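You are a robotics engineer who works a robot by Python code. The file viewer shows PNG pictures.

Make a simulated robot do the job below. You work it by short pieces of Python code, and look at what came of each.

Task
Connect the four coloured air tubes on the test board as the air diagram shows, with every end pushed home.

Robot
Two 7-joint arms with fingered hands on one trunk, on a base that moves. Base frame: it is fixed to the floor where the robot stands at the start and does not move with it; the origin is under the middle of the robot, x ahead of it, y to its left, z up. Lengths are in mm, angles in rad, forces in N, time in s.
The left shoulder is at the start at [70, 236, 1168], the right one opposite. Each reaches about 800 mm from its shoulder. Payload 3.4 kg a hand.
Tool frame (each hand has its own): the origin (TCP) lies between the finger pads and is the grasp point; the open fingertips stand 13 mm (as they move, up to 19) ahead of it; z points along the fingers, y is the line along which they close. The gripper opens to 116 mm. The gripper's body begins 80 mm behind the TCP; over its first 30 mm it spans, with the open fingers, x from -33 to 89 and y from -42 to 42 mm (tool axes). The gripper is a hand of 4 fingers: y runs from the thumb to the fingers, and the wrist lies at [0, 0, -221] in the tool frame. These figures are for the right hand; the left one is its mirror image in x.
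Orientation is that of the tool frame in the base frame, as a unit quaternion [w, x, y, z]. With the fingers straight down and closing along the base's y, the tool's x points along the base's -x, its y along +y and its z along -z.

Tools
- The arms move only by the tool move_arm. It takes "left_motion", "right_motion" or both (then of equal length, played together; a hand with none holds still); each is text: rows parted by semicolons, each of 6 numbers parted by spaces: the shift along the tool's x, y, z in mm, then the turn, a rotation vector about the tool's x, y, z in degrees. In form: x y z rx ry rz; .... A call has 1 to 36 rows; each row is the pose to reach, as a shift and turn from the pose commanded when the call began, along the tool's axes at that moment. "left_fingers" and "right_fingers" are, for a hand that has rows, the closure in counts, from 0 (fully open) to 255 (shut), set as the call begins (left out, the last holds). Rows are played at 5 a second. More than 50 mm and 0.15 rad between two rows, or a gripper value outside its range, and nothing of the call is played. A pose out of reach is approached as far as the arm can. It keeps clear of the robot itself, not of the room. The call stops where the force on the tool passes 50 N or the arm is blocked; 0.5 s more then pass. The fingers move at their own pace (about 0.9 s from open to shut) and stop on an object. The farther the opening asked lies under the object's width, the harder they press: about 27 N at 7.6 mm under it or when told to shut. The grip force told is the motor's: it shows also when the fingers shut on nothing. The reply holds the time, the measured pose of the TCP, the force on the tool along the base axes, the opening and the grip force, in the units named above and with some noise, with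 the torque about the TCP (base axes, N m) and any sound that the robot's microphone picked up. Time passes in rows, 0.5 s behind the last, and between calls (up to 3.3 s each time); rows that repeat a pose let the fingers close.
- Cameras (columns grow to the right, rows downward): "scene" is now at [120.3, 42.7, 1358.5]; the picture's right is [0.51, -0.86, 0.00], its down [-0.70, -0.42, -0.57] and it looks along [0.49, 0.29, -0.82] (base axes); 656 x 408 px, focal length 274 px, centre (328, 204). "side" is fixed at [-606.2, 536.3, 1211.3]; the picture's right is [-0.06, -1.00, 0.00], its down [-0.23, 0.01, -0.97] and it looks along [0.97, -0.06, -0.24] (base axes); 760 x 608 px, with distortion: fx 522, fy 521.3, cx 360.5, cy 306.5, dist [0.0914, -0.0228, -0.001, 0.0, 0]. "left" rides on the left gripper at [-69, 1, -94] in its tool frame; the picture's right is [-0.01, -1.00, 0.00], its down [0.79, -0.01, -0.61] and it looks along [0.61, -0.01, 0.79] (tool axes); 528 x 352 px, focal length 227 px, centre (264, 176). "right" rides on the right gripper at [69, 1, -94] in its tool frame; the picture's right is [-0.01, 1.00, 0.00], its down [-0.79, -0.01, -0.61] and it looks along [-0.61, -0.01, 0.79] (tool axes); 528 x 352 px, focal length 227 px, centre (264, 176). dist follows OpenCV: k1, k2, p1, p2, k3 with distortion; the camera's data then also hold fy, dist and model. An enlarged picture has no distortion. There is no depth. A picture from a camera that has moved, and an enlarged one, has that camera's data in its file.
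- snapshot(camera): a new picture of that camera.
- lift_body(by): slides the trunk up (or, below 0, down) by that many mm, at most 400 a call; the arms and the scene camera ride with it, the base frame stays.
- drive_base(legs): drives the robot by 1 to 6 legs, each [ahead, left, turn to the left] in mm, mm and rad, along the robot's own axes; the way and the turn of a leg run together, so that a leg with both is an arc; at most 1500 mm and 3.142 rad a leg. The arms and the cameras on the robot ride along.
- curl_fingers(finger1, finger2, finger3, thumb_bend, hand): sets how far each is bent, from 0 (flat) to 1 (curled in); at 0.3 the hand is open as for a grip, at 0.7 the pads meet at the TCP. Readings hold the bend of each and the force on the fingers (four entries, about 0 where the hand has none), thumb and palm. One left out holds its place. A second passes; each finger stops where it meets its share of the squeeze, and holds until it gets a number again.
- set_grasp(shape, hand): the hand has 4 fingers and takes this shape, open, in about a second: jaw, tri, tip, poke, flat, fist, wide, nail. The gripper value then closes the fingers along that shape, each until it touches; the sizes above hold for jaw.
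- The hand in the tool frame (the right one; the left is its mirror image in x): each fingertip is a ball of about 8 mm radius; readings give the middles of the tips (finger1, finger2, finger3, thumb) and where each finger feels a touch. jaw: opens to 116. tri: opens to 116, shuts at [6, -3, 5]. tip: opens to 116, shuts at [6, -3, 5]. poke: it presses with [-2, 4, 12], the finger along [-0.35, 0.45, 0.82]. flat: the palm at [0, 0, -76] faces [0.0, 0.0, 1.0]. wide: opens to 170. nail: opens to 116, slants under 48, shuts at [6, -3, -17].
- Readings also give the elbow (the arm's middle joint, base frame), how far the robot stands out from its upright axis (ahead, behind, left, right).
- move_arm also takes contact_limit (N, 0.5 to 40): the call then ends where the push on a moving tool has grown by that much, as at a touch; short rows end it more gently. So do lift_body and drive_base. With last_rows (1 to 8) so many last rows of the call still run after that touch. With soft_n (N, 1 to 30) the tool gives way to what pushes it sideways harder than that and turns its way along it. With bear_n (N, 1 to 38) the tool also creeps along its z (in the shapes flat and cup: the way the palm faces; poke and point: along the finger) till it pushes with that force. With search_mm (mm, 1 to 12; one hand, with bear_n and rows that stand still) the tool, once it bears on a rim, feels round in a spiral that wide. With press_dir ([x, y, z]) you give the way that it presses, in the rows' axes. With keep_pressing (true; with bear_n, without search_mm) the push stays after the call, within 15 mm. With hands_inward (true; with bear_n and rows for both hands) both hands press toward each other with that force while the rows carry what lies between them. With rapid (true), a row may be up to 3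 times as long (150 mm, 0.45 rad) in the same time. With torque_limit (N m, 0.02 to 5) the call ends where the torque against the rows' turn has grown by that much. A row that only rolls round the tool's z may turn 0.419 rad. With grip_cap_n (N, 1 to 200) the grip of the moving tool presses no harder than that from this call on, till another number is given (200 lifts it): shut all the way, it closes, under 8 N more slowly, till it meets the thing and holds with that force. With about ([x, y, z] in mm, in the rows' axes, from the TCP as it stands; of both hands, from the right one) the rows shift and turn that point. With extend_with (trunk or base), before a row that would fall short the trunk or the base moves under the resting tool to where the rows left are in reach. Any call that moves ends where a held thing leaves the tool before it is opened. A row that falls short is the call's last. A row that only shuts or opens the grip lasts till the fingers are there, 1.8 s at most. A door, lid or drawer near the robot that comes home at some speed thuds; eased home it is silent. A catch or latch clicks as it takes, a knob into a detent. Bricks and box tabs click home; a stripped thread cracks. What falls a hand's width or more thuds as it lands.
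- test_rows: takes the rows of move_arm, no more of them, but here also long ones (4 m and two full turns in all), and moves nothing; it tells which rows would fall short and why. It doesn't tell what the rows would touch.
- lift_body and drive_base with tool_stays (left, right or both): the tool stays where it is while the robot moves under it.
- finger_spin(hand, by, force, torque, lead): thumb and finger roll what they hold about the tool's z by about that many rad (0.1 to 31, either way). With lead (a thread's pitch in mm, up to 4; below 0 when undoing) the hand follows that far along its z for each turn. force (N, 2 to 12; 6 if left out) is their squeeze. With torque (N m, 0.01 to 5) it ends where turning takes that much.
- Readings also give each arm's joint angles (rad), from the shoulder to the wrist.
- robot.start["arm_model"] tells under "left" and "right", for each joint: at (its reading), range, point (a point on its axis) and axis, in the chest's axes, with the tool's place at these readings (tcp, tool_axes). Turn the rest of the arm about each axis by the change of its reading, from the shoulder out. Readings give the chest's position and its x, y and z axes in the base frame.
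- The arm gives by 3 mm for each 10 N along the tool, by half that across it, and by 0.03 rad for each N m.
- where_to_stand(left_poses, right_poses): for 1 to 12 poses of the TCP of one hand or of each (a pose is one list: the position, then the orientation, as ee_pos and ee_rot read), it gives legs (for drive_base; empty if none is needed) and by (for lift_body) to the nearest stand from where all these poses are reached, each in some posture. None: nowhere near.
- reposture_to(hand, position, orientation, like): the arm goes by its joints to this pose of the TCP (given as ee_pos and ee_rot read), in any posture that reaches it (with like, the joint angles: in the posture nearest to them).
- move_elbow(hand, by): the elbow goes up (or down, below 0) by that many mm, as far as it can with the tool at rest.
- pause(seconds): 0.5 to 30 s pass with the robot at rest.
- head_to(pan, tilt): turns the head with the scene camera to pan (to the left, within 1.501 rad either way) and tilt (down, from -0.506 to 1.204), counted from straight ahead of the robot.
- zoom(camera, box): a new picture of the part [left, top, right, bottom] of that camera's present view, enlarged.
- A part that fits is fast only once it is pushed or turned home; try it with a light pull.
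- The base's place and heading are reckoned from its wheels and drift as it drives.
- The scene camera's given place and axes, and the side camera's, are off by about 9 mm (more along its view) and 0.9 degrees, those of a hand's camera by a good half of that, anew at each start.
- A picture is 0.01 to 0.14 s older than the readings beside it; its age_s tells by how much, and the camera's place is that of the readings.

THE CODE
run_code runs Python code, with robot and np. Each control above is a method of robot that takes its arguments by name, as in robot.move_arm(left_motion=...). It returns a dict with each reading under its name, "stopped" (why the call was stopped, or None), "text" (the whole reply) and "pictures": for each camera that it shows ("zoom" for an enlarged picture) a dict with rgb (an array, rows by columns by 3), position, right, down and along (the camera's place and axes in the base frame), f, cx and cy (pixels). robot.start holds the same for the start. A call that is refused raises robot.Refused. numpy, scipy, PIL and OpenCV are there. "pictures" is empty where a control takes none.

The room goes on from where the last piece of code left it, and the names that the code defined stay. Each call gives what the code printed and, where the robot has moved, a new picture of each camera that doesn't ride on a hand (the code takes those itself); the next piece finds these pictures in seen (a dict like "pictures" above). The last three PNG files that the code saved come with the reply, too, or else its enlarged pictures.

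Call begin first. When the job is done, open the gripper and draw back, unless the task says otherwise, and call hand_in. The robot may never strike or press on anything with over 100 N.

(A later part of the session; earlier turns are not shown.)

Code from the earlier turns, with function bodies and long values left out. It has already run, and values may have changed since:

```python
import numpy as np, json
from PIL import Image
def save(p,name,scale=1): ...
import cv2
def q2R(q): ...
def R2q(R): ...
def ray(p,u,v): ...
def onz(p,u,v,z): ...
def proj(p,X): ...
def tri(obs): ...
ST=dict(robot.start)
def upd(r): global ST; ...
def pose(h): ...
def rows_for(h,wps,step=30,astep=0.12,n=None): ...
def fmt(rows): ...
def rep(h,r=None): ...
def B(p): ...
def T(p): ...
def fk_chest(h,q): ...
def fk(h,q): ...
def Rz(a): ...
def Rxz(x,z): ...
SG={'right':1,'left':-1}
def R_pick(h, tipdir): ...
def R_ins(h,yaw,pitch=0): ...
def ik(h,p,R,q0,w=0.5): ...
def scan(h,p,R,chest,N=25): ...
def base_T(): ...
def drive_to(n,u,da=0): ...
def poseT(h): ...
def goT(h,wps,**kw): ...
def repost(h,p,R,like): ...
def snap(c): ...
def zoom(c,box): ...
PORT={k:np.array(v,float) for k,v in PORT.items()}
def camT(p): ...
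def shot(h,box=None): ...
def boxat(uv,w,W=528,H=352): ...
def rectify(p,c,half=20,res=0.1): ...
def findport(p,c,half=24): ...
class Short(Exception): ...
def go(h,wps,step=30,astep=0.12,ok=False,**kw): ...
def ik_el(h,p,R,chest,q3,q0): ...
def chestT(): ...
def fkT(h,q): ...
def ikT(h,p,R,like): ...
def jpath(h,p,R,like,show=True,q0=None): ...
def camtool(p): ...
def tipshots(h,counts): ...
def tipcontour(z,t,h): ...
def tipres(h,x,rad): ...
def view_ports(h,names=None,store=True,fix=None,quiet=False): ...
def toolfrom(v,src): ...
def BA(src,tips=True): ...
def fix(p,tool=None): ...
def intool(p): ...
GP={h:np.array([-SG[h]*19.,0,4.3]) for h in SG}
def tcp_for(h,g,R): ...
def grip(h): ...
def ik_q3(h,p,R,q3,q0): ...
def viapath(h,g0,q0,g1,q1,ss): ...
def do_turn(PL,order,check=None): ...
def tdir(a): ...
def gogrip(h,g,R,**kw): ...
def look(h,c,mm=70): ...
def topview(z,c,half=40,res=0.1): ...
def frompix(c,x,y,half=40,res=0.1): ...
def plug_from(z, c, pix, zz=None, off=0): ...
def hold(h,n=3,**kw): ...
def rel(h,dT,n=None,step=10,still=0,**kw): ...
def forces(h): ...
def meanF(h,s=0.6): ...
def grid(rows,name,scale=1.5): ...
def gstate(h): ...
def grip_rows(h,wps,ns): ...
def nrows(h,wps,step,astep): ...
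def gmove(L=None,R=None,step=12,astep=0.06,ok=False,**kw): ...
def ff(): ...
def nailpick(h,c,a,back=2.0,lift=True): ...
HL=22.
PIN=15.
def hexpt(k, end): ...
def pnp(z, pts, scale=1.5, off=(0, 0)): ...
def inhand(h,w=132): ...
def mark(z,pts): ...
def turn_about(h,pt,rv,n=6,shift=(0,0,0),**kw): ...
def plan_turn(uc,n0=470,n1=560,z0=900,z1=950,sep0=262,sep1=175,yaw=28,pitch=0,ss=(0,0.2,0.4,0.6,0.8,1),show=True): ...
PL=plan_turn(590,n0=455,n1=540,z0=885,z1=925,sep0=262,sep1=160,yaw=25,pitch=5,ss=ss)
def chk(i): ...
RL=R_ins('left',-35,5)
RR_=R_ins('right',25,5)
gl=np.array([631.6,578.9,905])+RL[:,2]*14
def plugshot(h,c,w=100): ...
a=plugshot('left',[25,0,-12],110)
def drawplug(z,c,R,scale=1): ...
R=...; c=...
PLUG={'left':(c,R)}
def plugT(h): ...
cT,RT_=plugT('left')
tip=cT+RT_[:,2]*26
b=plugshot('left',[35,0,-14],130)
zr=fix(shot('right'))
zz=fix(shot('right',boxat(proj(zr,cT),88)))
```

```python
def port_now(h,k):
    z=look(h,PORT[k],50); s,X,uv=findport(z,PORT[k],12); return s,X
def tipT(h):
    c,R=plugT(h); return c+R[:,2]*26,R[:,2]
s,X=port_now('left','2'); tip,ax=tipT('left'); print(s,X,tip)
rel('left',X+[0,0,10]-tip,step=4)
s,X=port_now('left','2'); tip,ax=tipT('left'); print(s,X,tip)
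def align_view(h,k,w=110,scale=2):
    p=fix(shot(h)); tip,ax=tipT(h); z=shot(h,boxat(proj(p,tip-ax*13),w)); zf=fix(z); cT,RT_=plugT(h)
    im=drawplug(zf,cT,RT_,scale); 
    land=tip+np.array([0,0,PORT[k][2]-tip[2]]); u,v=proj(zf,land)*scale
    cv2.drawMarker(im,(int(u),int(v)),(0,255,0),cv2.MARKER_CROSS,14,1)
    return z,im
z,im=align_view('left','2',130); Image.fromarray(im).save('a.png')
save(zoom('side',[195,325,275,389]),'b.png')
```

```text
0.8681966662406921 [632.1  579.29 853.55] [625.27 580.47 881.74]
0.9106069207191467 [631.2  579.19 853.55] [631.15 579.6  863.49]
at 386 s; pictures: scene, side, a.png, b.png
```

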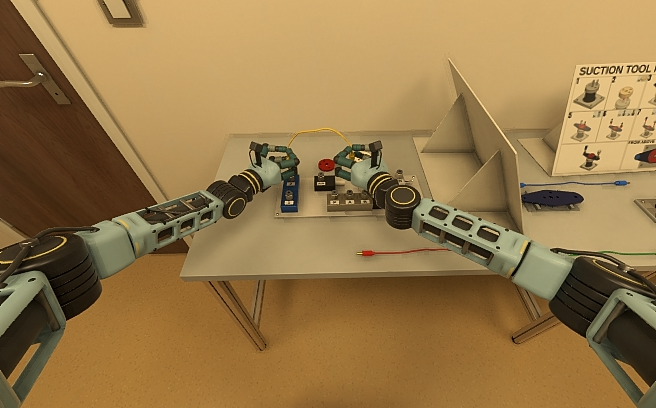

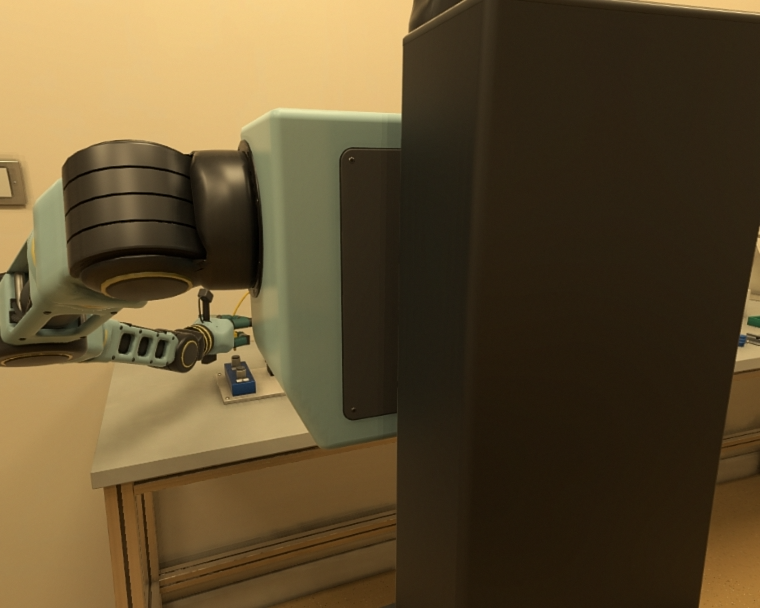

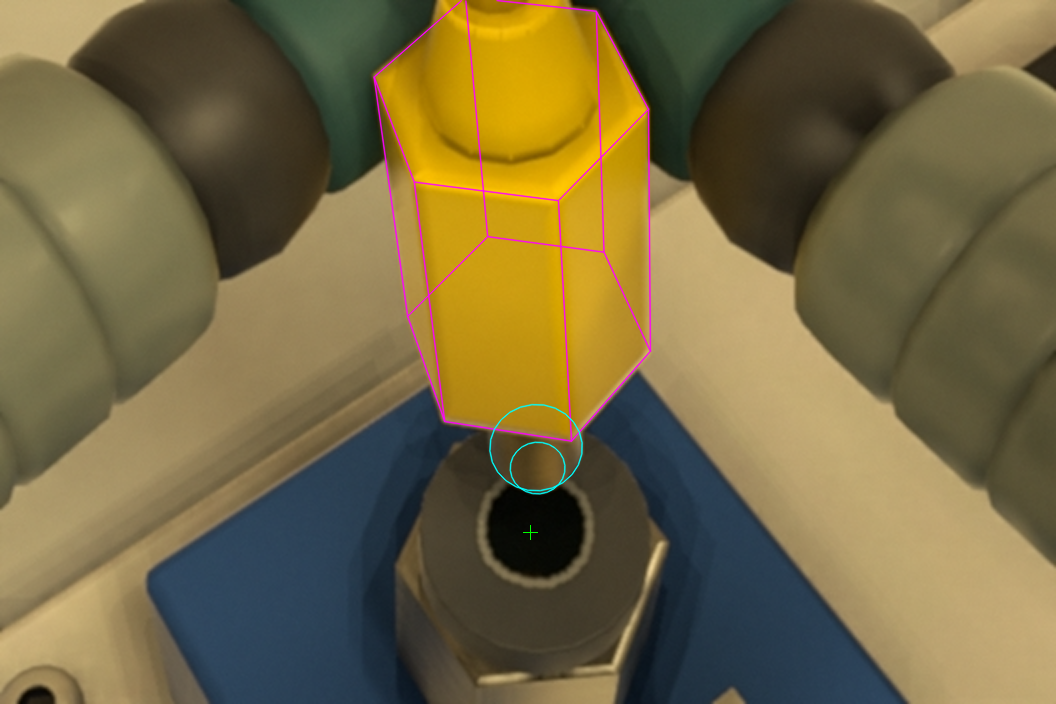

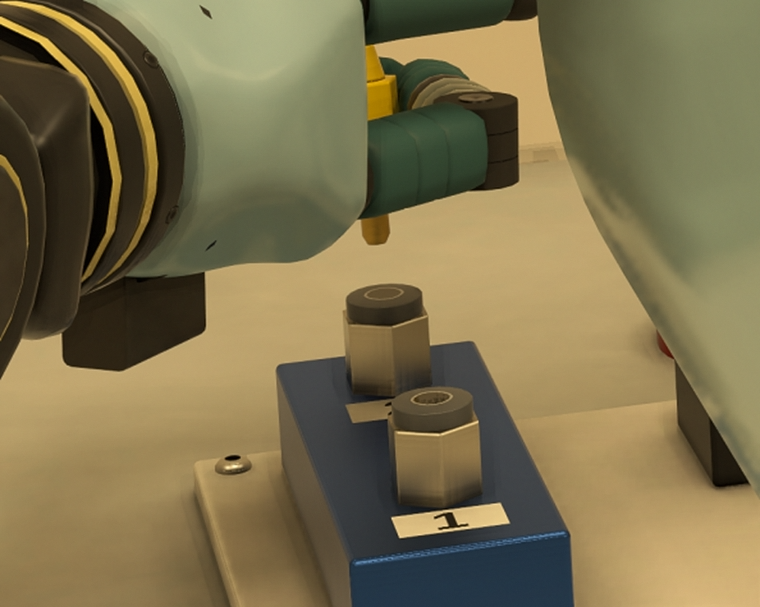

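```python
rel('left',[1.0,-1.3,-9],n=4)
z,im=align_view('left','2',130); Image.fromarray(im).save('a.png'); print(tipT('left'))
s1=zoom('side',[205,335,265,383])
rel('left',[0,0,-5],n=5,contact_limit=2); print(ST['stopped'],tipT('left'))
z,im=align_view('left','2',130); Image.fromarray(im).save('c.png')
s2=zoom('side',[205,335,265,383]); grid([[s1,s2]],'b.png',1)
```

```text
(array([633.18, 578.07, 854.49]), array([-0.13, -0.01, -0.99]))
None (array([629.79, 577.99, 849.99]), array([-0.13, -0.01, -0.99]))
at 389 s; pictures: scene, side, a.png, c.png, b.png
```

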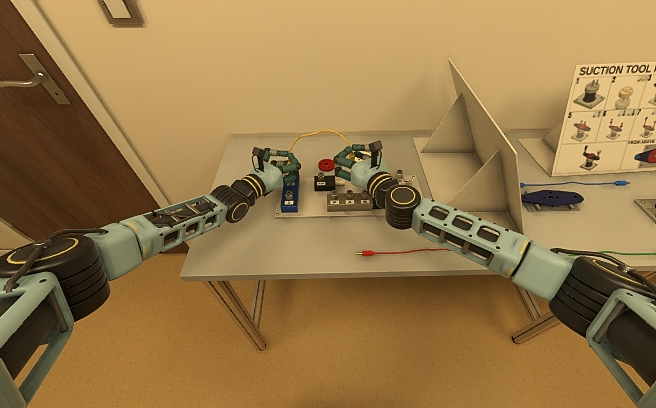

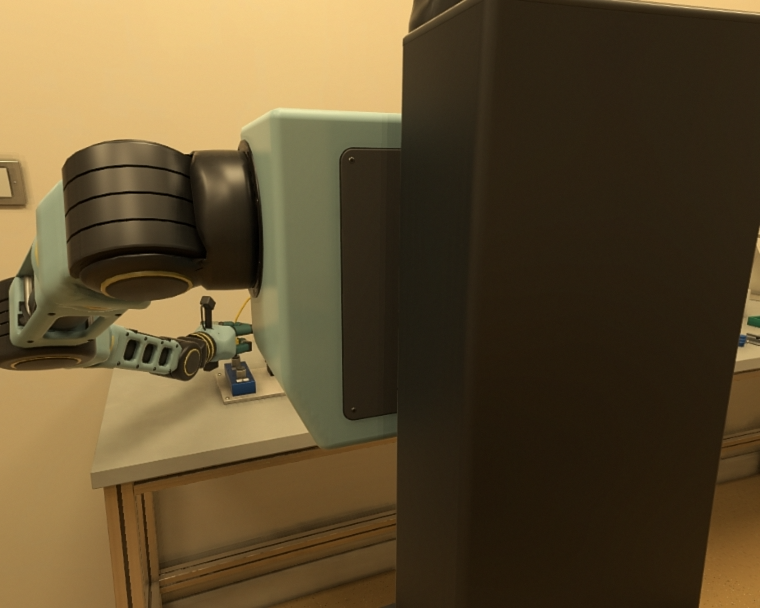

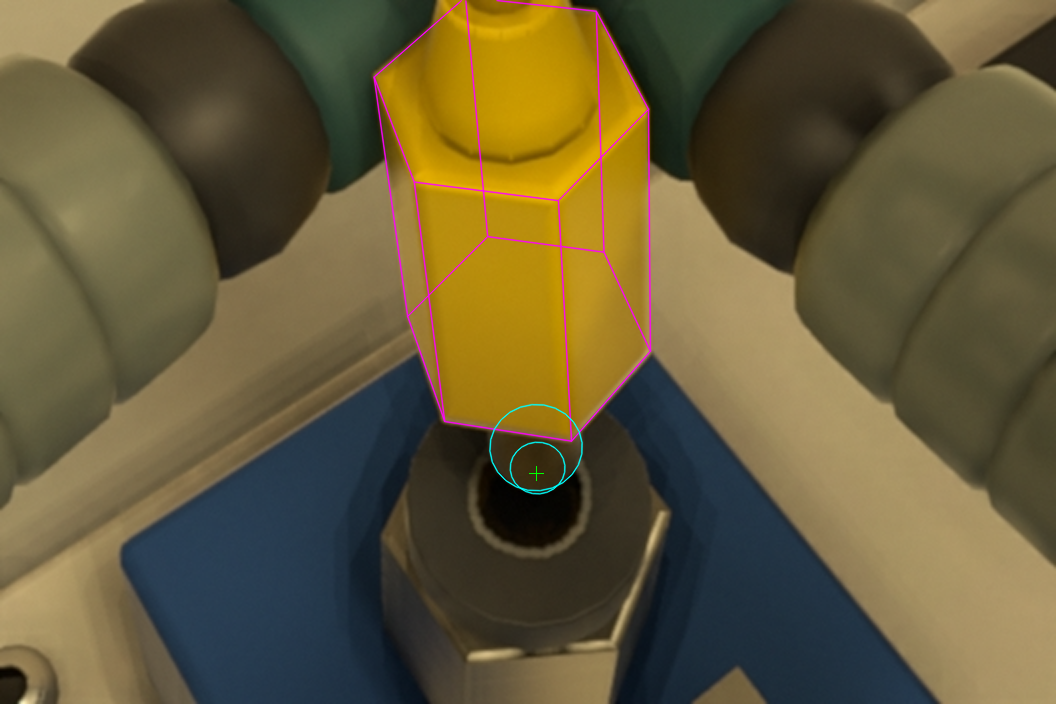

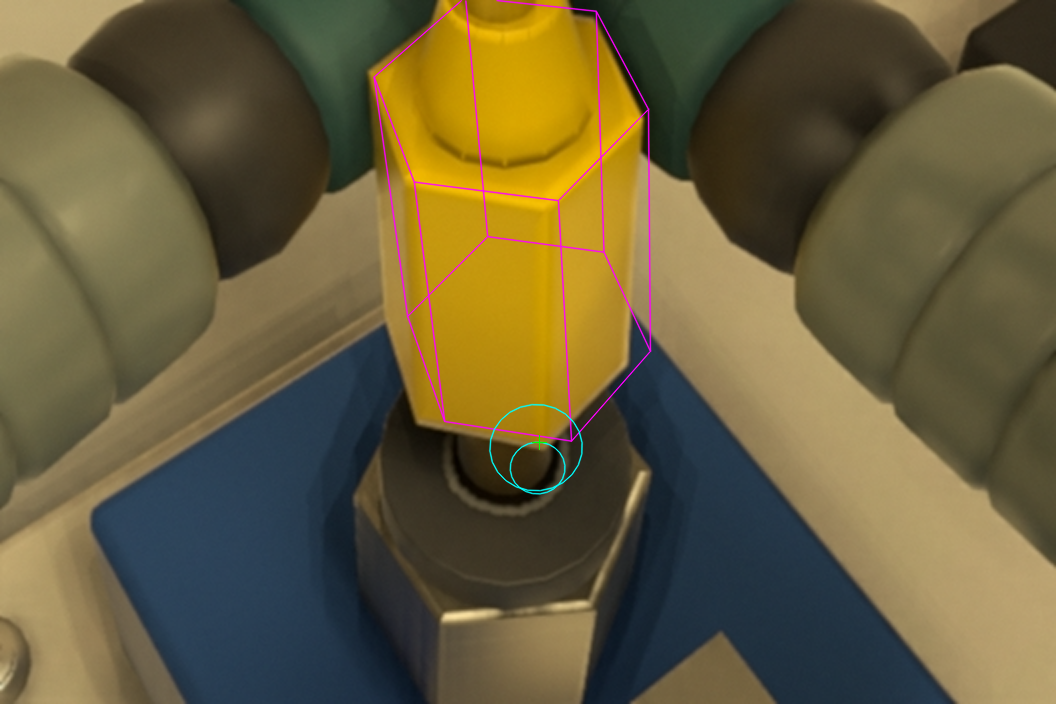

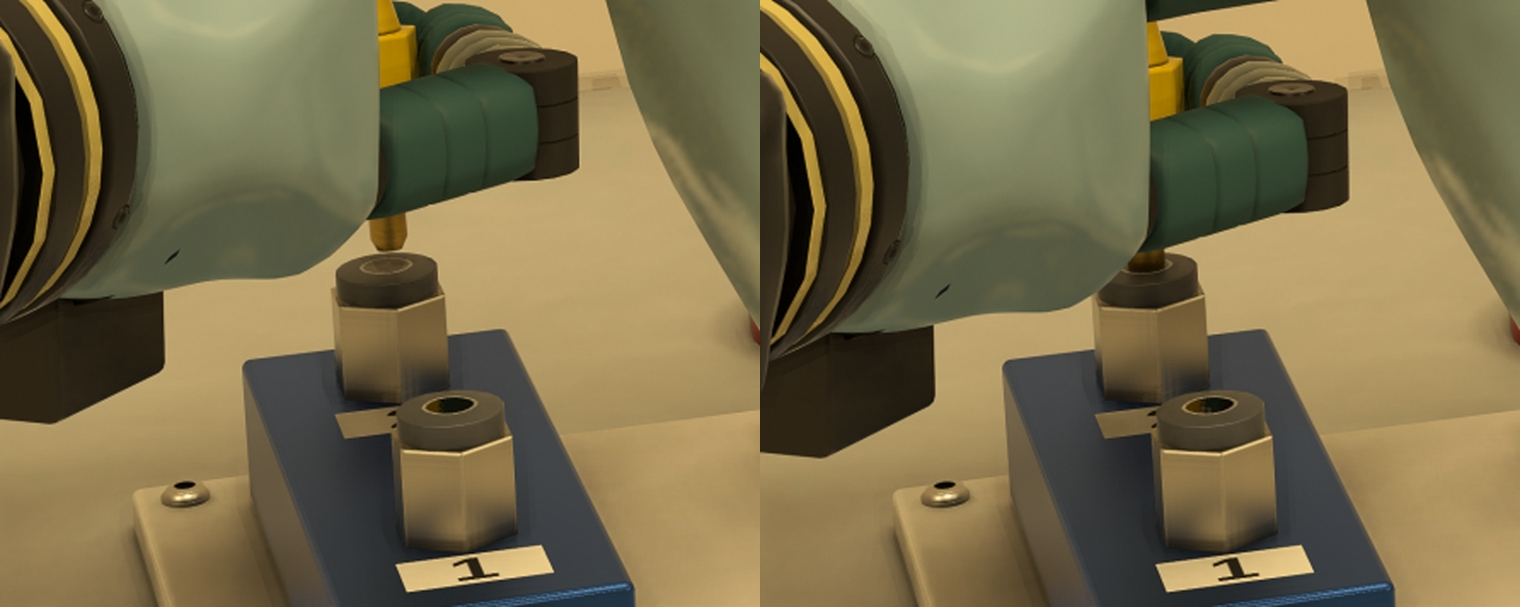

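```python
upd(robot.curl_fingers(hand='left',finger2=0.58,finger3=0.58)); upd(robot.pause(seconds=1.5))
EN={h:np.array([SG[h]*19.,0,-13.]) for h in SG}
def encT(h):
    t,R=poseT(h); return t+R@EN[h]
print(encT('left'),PORT['2'])
d=PORT['2']-encT('left'); d[2]=-4; d[:2]*=0.8; print(d)
rel('left',d,n=6,contact_limit=2); print(ST['stopped'],encT('left'),meanF('left'))
a=plugshot('left',[30,0,-12],150); save(a,'a.png',2)
s1=zoom('side',[205,335,265,383]); save(s1,'b.png')
```

```text
[638.23 576.93 917.66] [631.6  578.89 853.55]
[-5.3   1.57 -4.  ]
stopped in row 6 (left hand): the force on the tool changed by as much as was asked; the commanded pose now lies on the row's line, as far along as the tool got [637.16 576.86 916.26] [0.14 0.08 0.63]
at 394 s; pictures: scene, side, a.png, b.png
```

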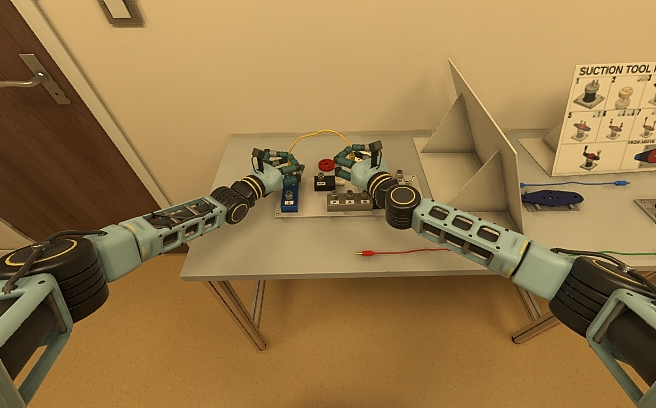

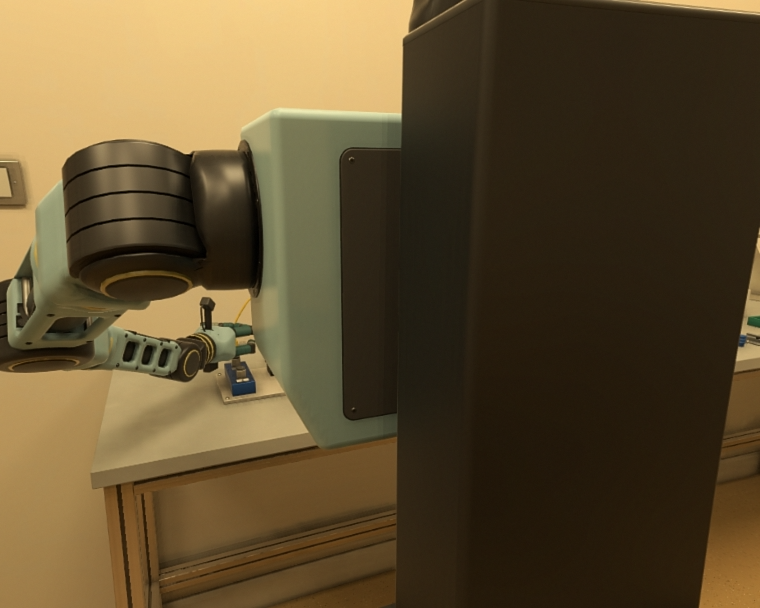

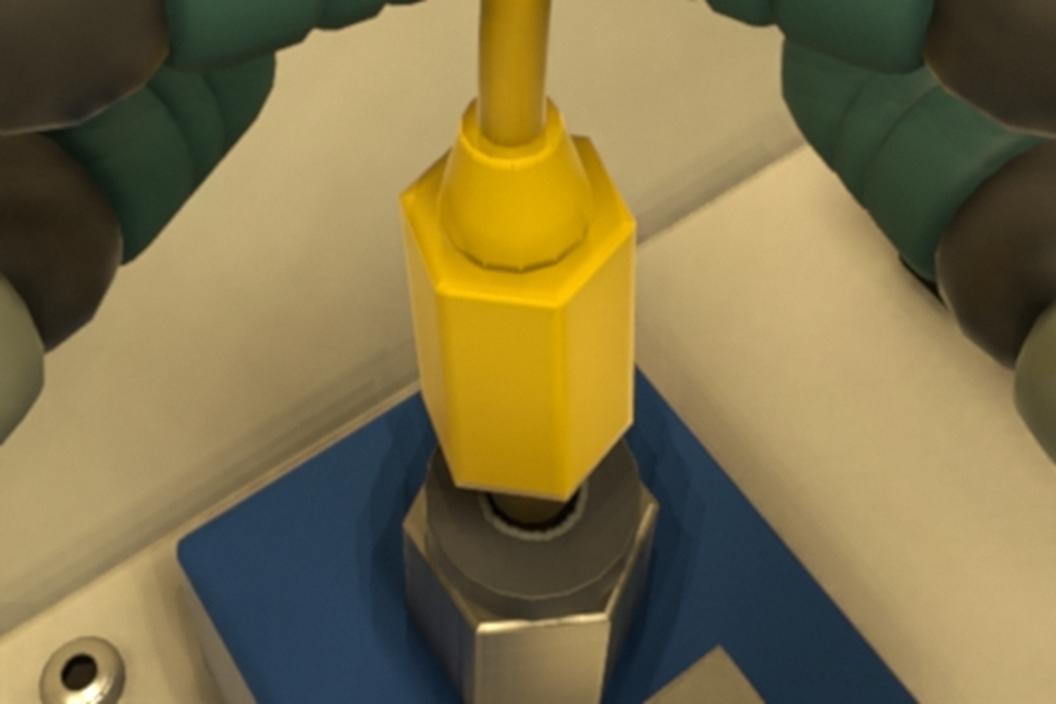

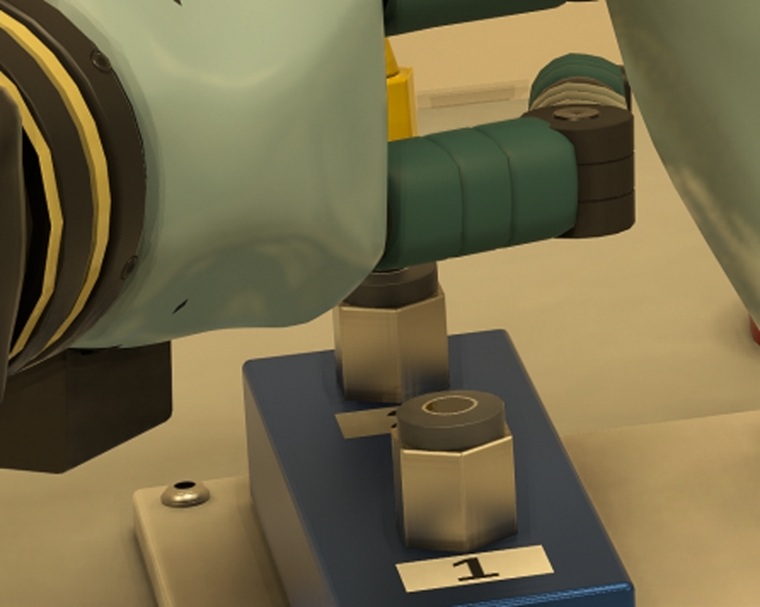

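```python
PLUG['left']=pnp(intool(a),[(0,-1,588,137),(1,-1,636,222),(2,-1,559,304),(3,-1,438,291),(4,-1,400,195),(1,1,633,425),(2,1,567,502),(3,1,455,486)],scale=2)
print(tipT('left'),plugT('left')[0],encT('left'))
def enc_to(h,e,R,**kw):
    g=np.array(e)+R@(GP[h]-EN[h]); return gmove(**{h[0].upper():[(g,R)]},**kw)
e=encT('left'); e2=np.array([PORT['2'][0]+1,PORT['2'][1],e[2]]); Rn=R_ins('left',-35,24)
g=e2+Rn@(GP['left']-EN['left']); q,err=ikT('left',tcp_for('left',g,Rn),Rn,ST['left_joint angles']); print(g,q,err,ST['left_joint angles'])
print(robot.test_rows(left_motion=fmt(grip_rows('left',[(g,Rn)],[10])))['text'][:600])
```

```text
centre [ 23.44   0.63 -13.88] axis [0.998, -0.058, 0.023] theta 1.3 err px 1.2
(array([631.45, 579.78, 848.26]), array([-0.09, -0.01, -1.  ])) [633.67 580.04 874.16] [637.04 576.86 916.36]
[632.66 578.85 874.73] [ 1.15  0.61 -1.52  1.22  1.13 -0.12  1.76] 0.001171413594069247 [1.058, 0.524, -1.566, 1.042, 1.185, 0.353, 1.669]
every row is in reach
left fingertips at the last pose, as now bent (base frame): [[425.0, 752.0, 918.0], [436.0, 769.0, 874.0], [420.0, 718.0, 875.0], [422.0, 739.0, 918.0]]
at 394 s; pictures: scene, side
```

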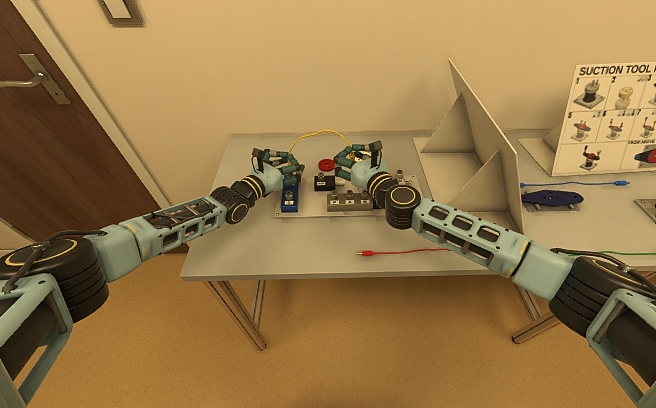

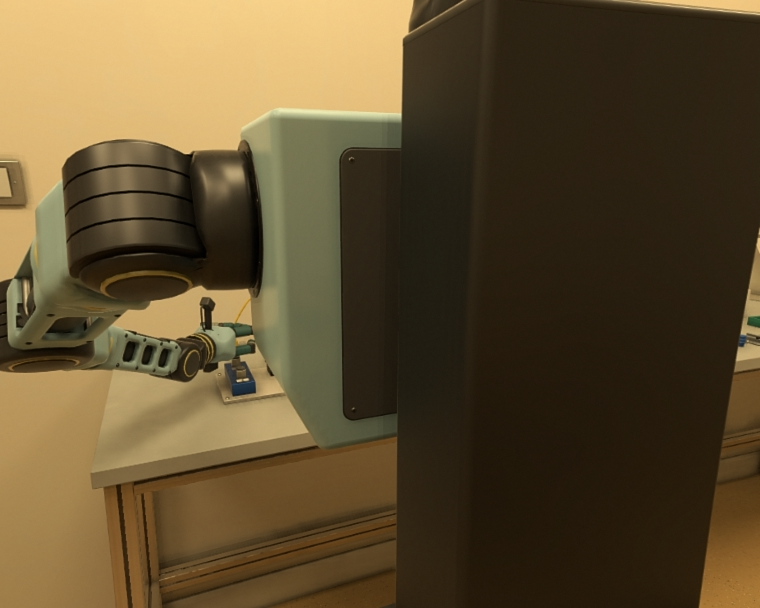

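```python
e2[2]=916.5
for pit in(10,15,20,24):
    r=enc_to('left',e2,R_ins('left',-35,pit),astep=0.02,step=2,contact_limit=3,ok=True)
    print(pit,encT('left'),ST['left_joint angles'],forces('left'))
    if r['stopped']: break
a=plugshot('left',GP['left']+[3,0,1],132); Image.fromarray(cv2.resize(mark(a,[GP['left']+[0,y,0] for y in(-13,0,13)]),None,fx=2,fy=2,interpolation=cv2.INTER_CUBIC)).save('a.png')
s1=zoom('side',[205,335,265,383]); save(s1,'b.png')
```

```text
10 [634.03 579.   918.2 ] [1.065, 0.574, -1.525, 1.129, 1.222, 0.22, 1.614] [ 0.51 -0.06 -0.6 ]
15 [633.16 579.95 915.33] [1.054, 0.599, -1.456, 1.187, 1.253, 0.061, 1.557] [0.  0.  0.2]
20 [632.09 576.3  916.6 ] [1.009, 0.6, -1.325, 1.225, 1.183, -0.113, 1.55] [-0.47 -0.16  0.1 ]
24 [630.97 578.26 915.46] [1.028, 0.607, -1.316, 1.246, 1.162, -0.215, 1.578] [ 0.19  0.26 -0.9 ]
at 400 s; pictures: scene, side, a.png, b.png
```

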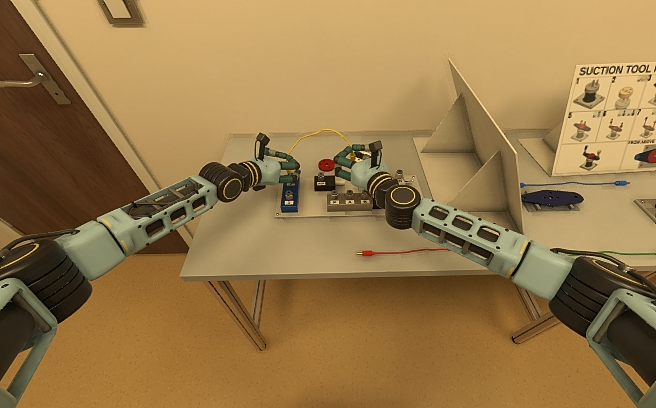

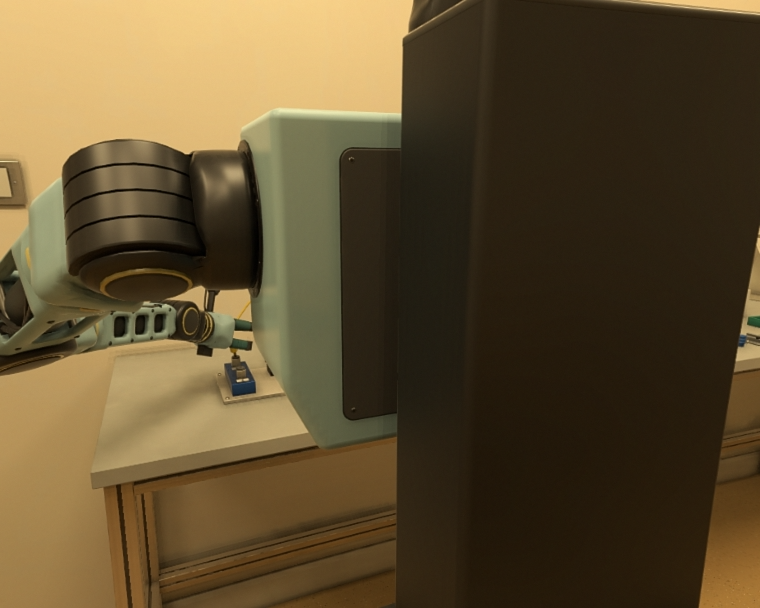

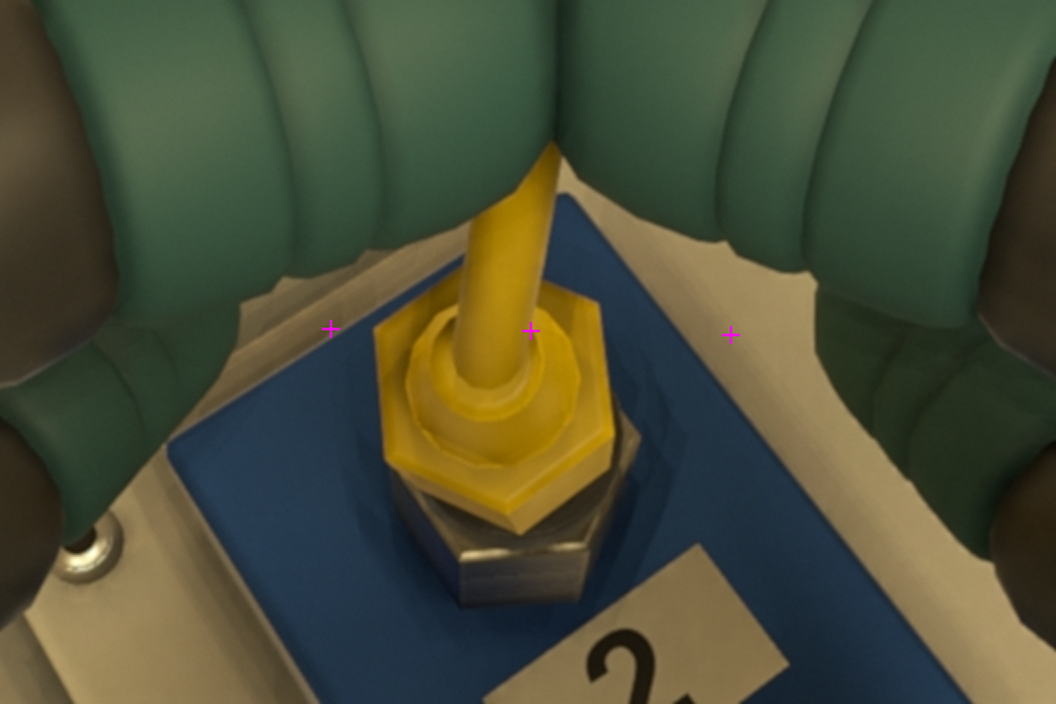

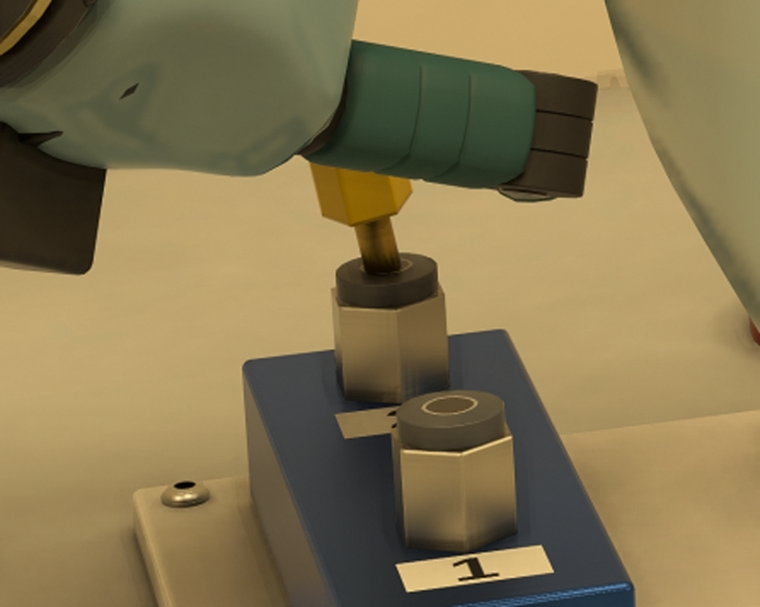

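```python
PLUG['left']=pnp(intool(a),[(0,-1,601,303),(1,-1,615,437),(2,-1,506,511),(3,-1,386,463),(4,-1,374,331),(1,1,610,467),(2,1,520,535)],scale=2)
def report(h,k):
    cT,R=plugT(h); t,Rt=poseT(h); f=Rt[:,2].copy(); f[2]=0; f/=np.linalg.norm(f); l=np.cross([0,0,1],f); M=np.array([f,l,[0,0,1]])
    print('rel. hole (fwd,left,up): plug',M@(cT-PORT[k]),'tip',M@(cT+26*R[:,2]-PORT[k]),'axis',M@R[:,2],'pads',M@(grip(h)-PORT[k]),'enc',M@(encT(h)-PORT[k]))
report('left','2')
zr=fix(shot('right')); cT,RT_=plugT('left'); zz=fix(shot('right',boxat(proj(zr,cT+[0,0,15]),130))); Image.fromarray(drawplug(zz,cT,RT_,2)).save('b.png')
```

```text
centre [19.96  1.76 -1.56] axis [0.807, -0.058, 0.588] theta 36.0 err px 2.4
rel. hole (fwd,left,up): plug [-5.65  0.99 21.68] tip [-0.28 -0.45 -3.72] axis [ 0.21 -0.06 -0.98] pads [-0.19 -0.77 20.28] enc [-0.15 -0.88 61.91]
at 400 s; pictures: b.png
```

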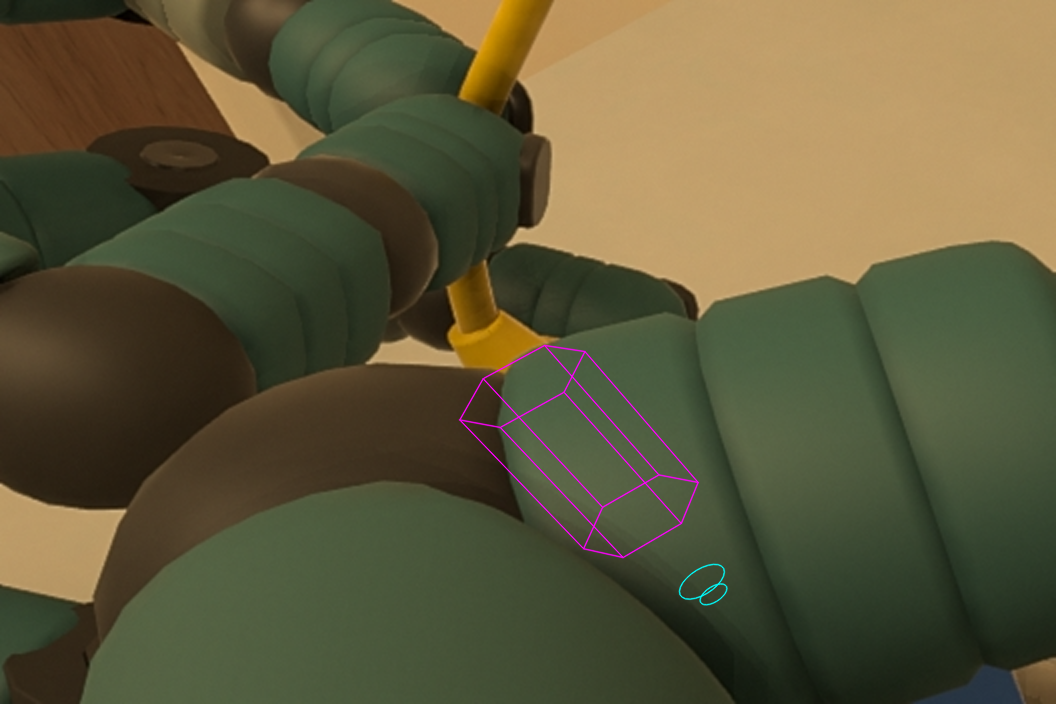

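```python
fw=Rz(-35)@np.array([1.,0,0])
for pit,f,zz in((19,3,916),(13,3,916),(8,2,916)):
    e=PORT['2']+fw*f; e[2]=zz
    r=enc_to('left',e,R_ins('left',-35,pit),astep=0.02,step=2,contact_limit=3,ok=True); print(pit,encT('left'),forces('left'))
a=plugshot('left',[28,0,-8],132); save(a,'a.png',2)
s1=zoom('side',[205,335,265,383]); save(s1,'b.png')
```

```text
19 [634.08 577.88 915.6 ] [-0.31 -0.32 -1.2 ]
13 [635.81 577.58 917.65] [ 0.45 -0.56  0.2 ]
8 [630.91 577.14 916.  ] [0.54 0.04 0.7 ]
at 406 s; pictures: scene, side, a.png, b.png
```

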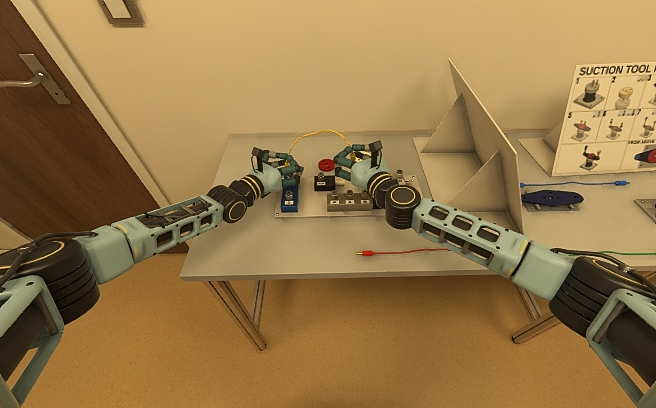

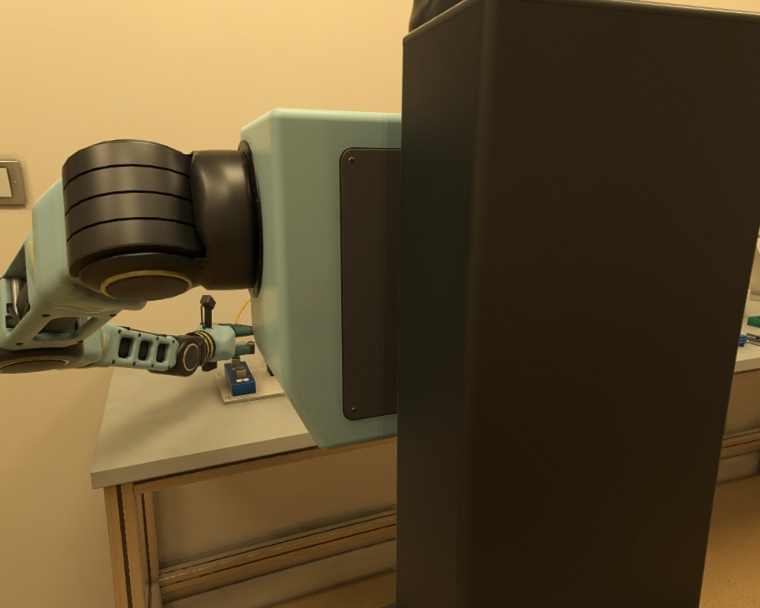

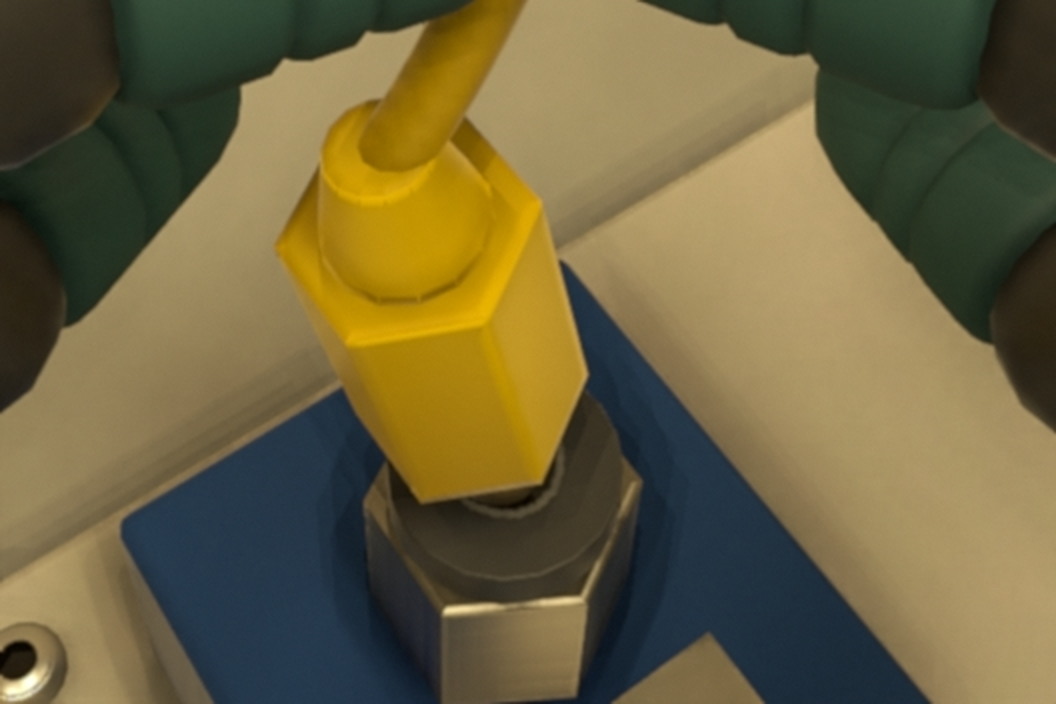

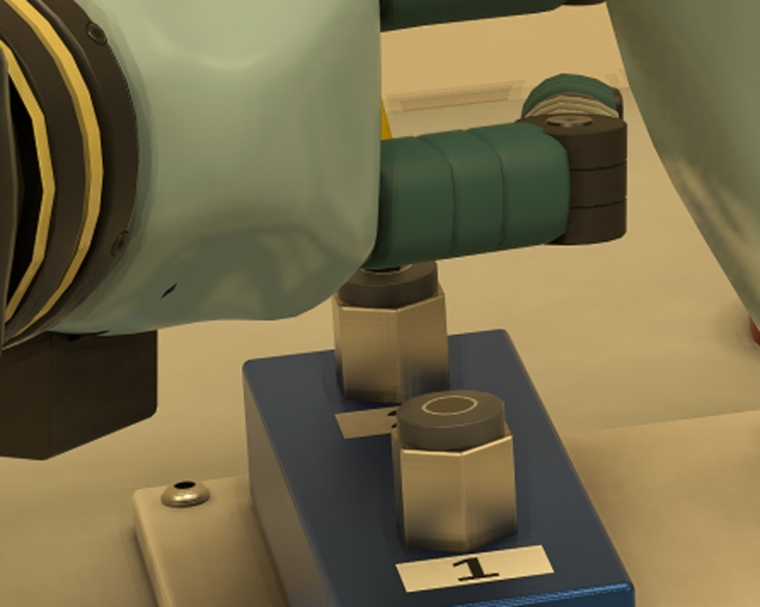

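```python
lf=np.cross([0,0,1],fw)
rel('left',np.array([0,0,2.0])-4*lf,n=4)
a=plugshot('left',[28,0,-8],132); save(a,'a.png',2)
print(encT('left'))
```

```text
[629.57 575.31 917.39]
at 407 s; pictures: scene, side, a.png
```

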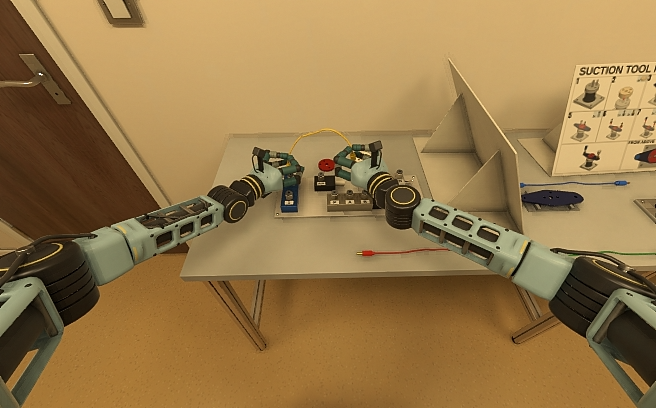

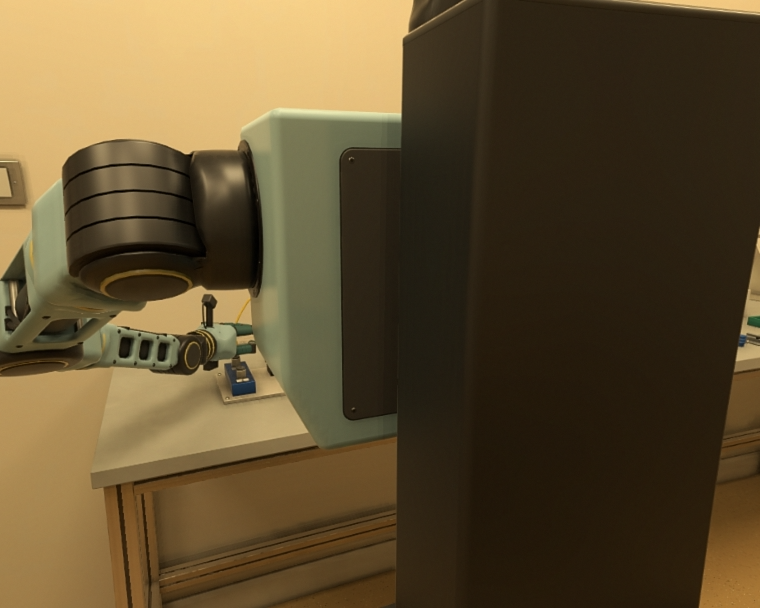

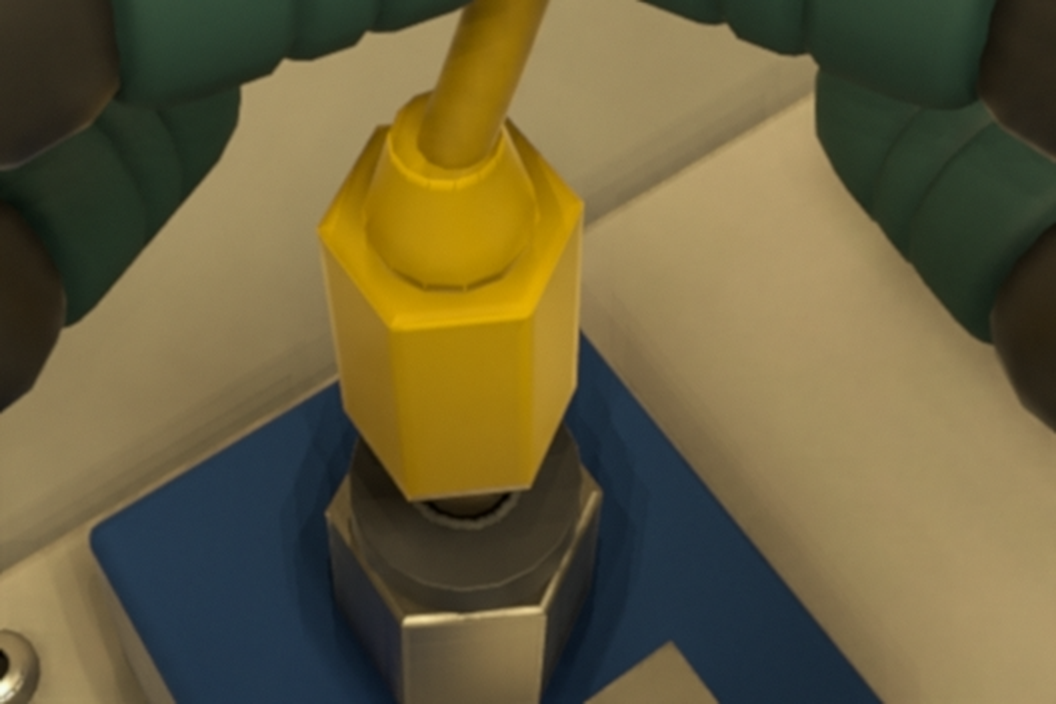

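```python
r=hold('left',8,left_fingers=185); gstate('left'); print(r['left_shape'],r['stopped'])
upd(robot.pause(seconds=1))
a=plugshot('left',[20,0,-10],180); save(a,'a.png',2)
save(zoom('scene',[240,120,400,220]),'b.png',1.5)
```

```text
left w 32.1 gf 0.0 [0.1, 0.1, 0.0, 0.0, 0.1, 0.1] [[-18.7, 23.8, -16.9], [18.9, 24.4, -17.0], [19.0, -23.9, -17.2], [-19.3, -23.6, -17.4]] F [ 0.44  0.07 -0.5 ] grip [638.96 568.35 877.33]
nail None
at 411 s; pictures: scene, side, a.png, b.png
```

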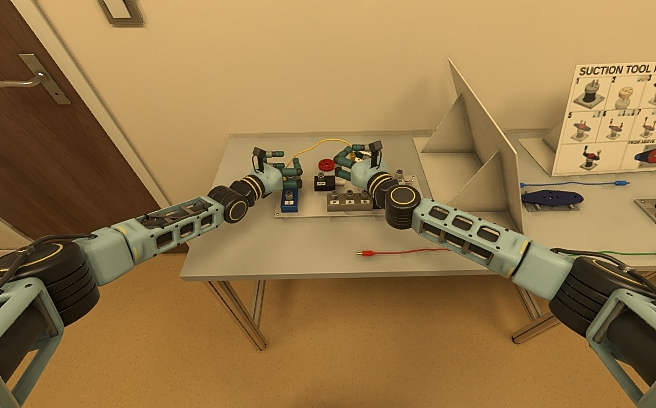

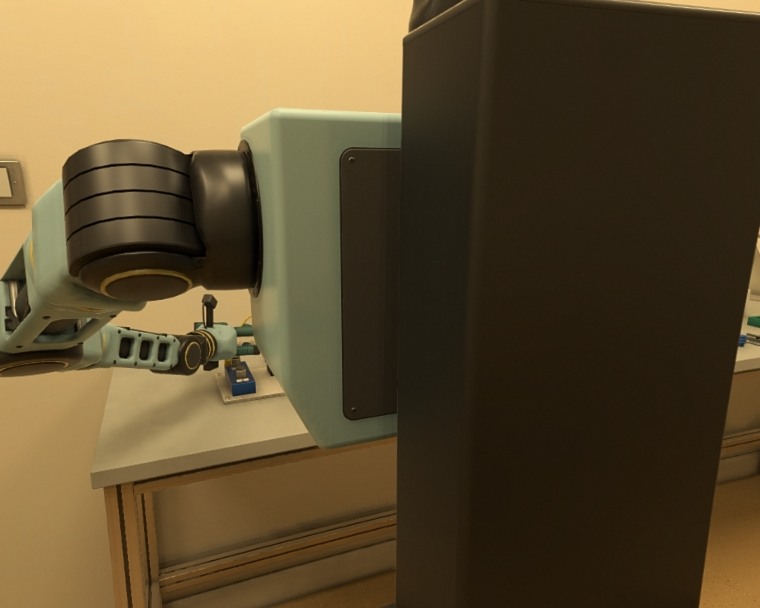

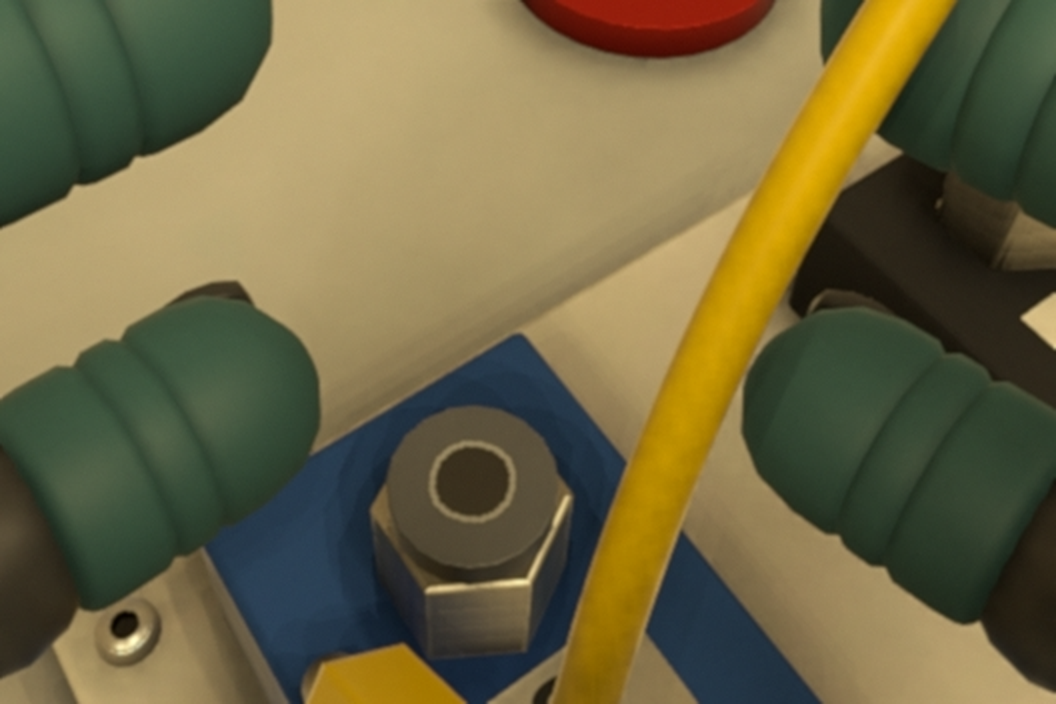

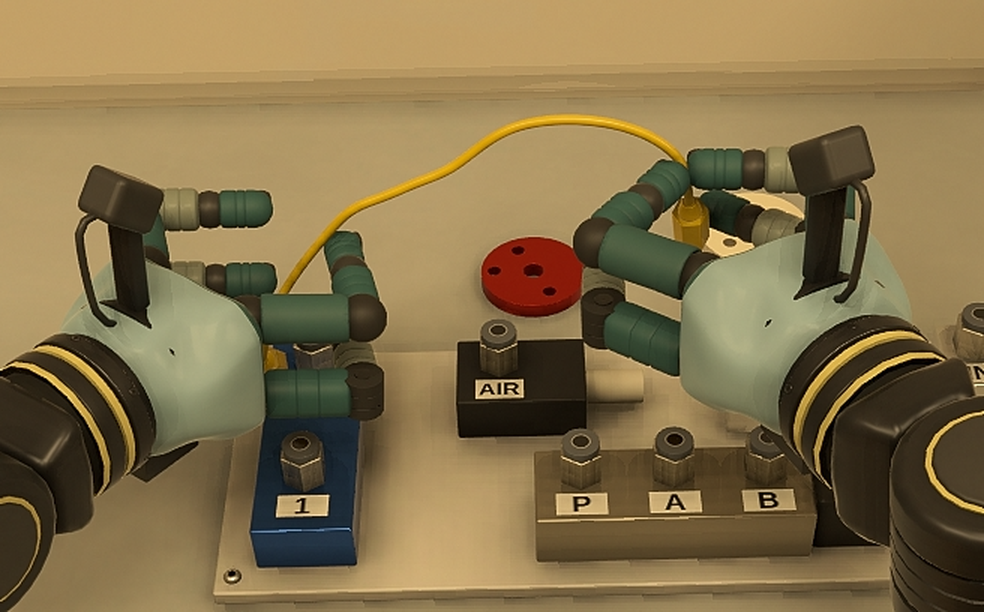

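```python
hold('left',6,left_fingers=120)
g=grip('left'); R=poseT('left')[1]
gmove(L=[(g+[0,0,6],R),(g-fw*75+[0,0,10],R)],step=8,contact_limit=3)
save(zoom('scene',[220,120,400,232]),'b.png',1.5)
save(zoom('side',[170,300,290,396]),'a.png')
```

```text
at 416 s; pictures: scene, side, b.png, a.png
```

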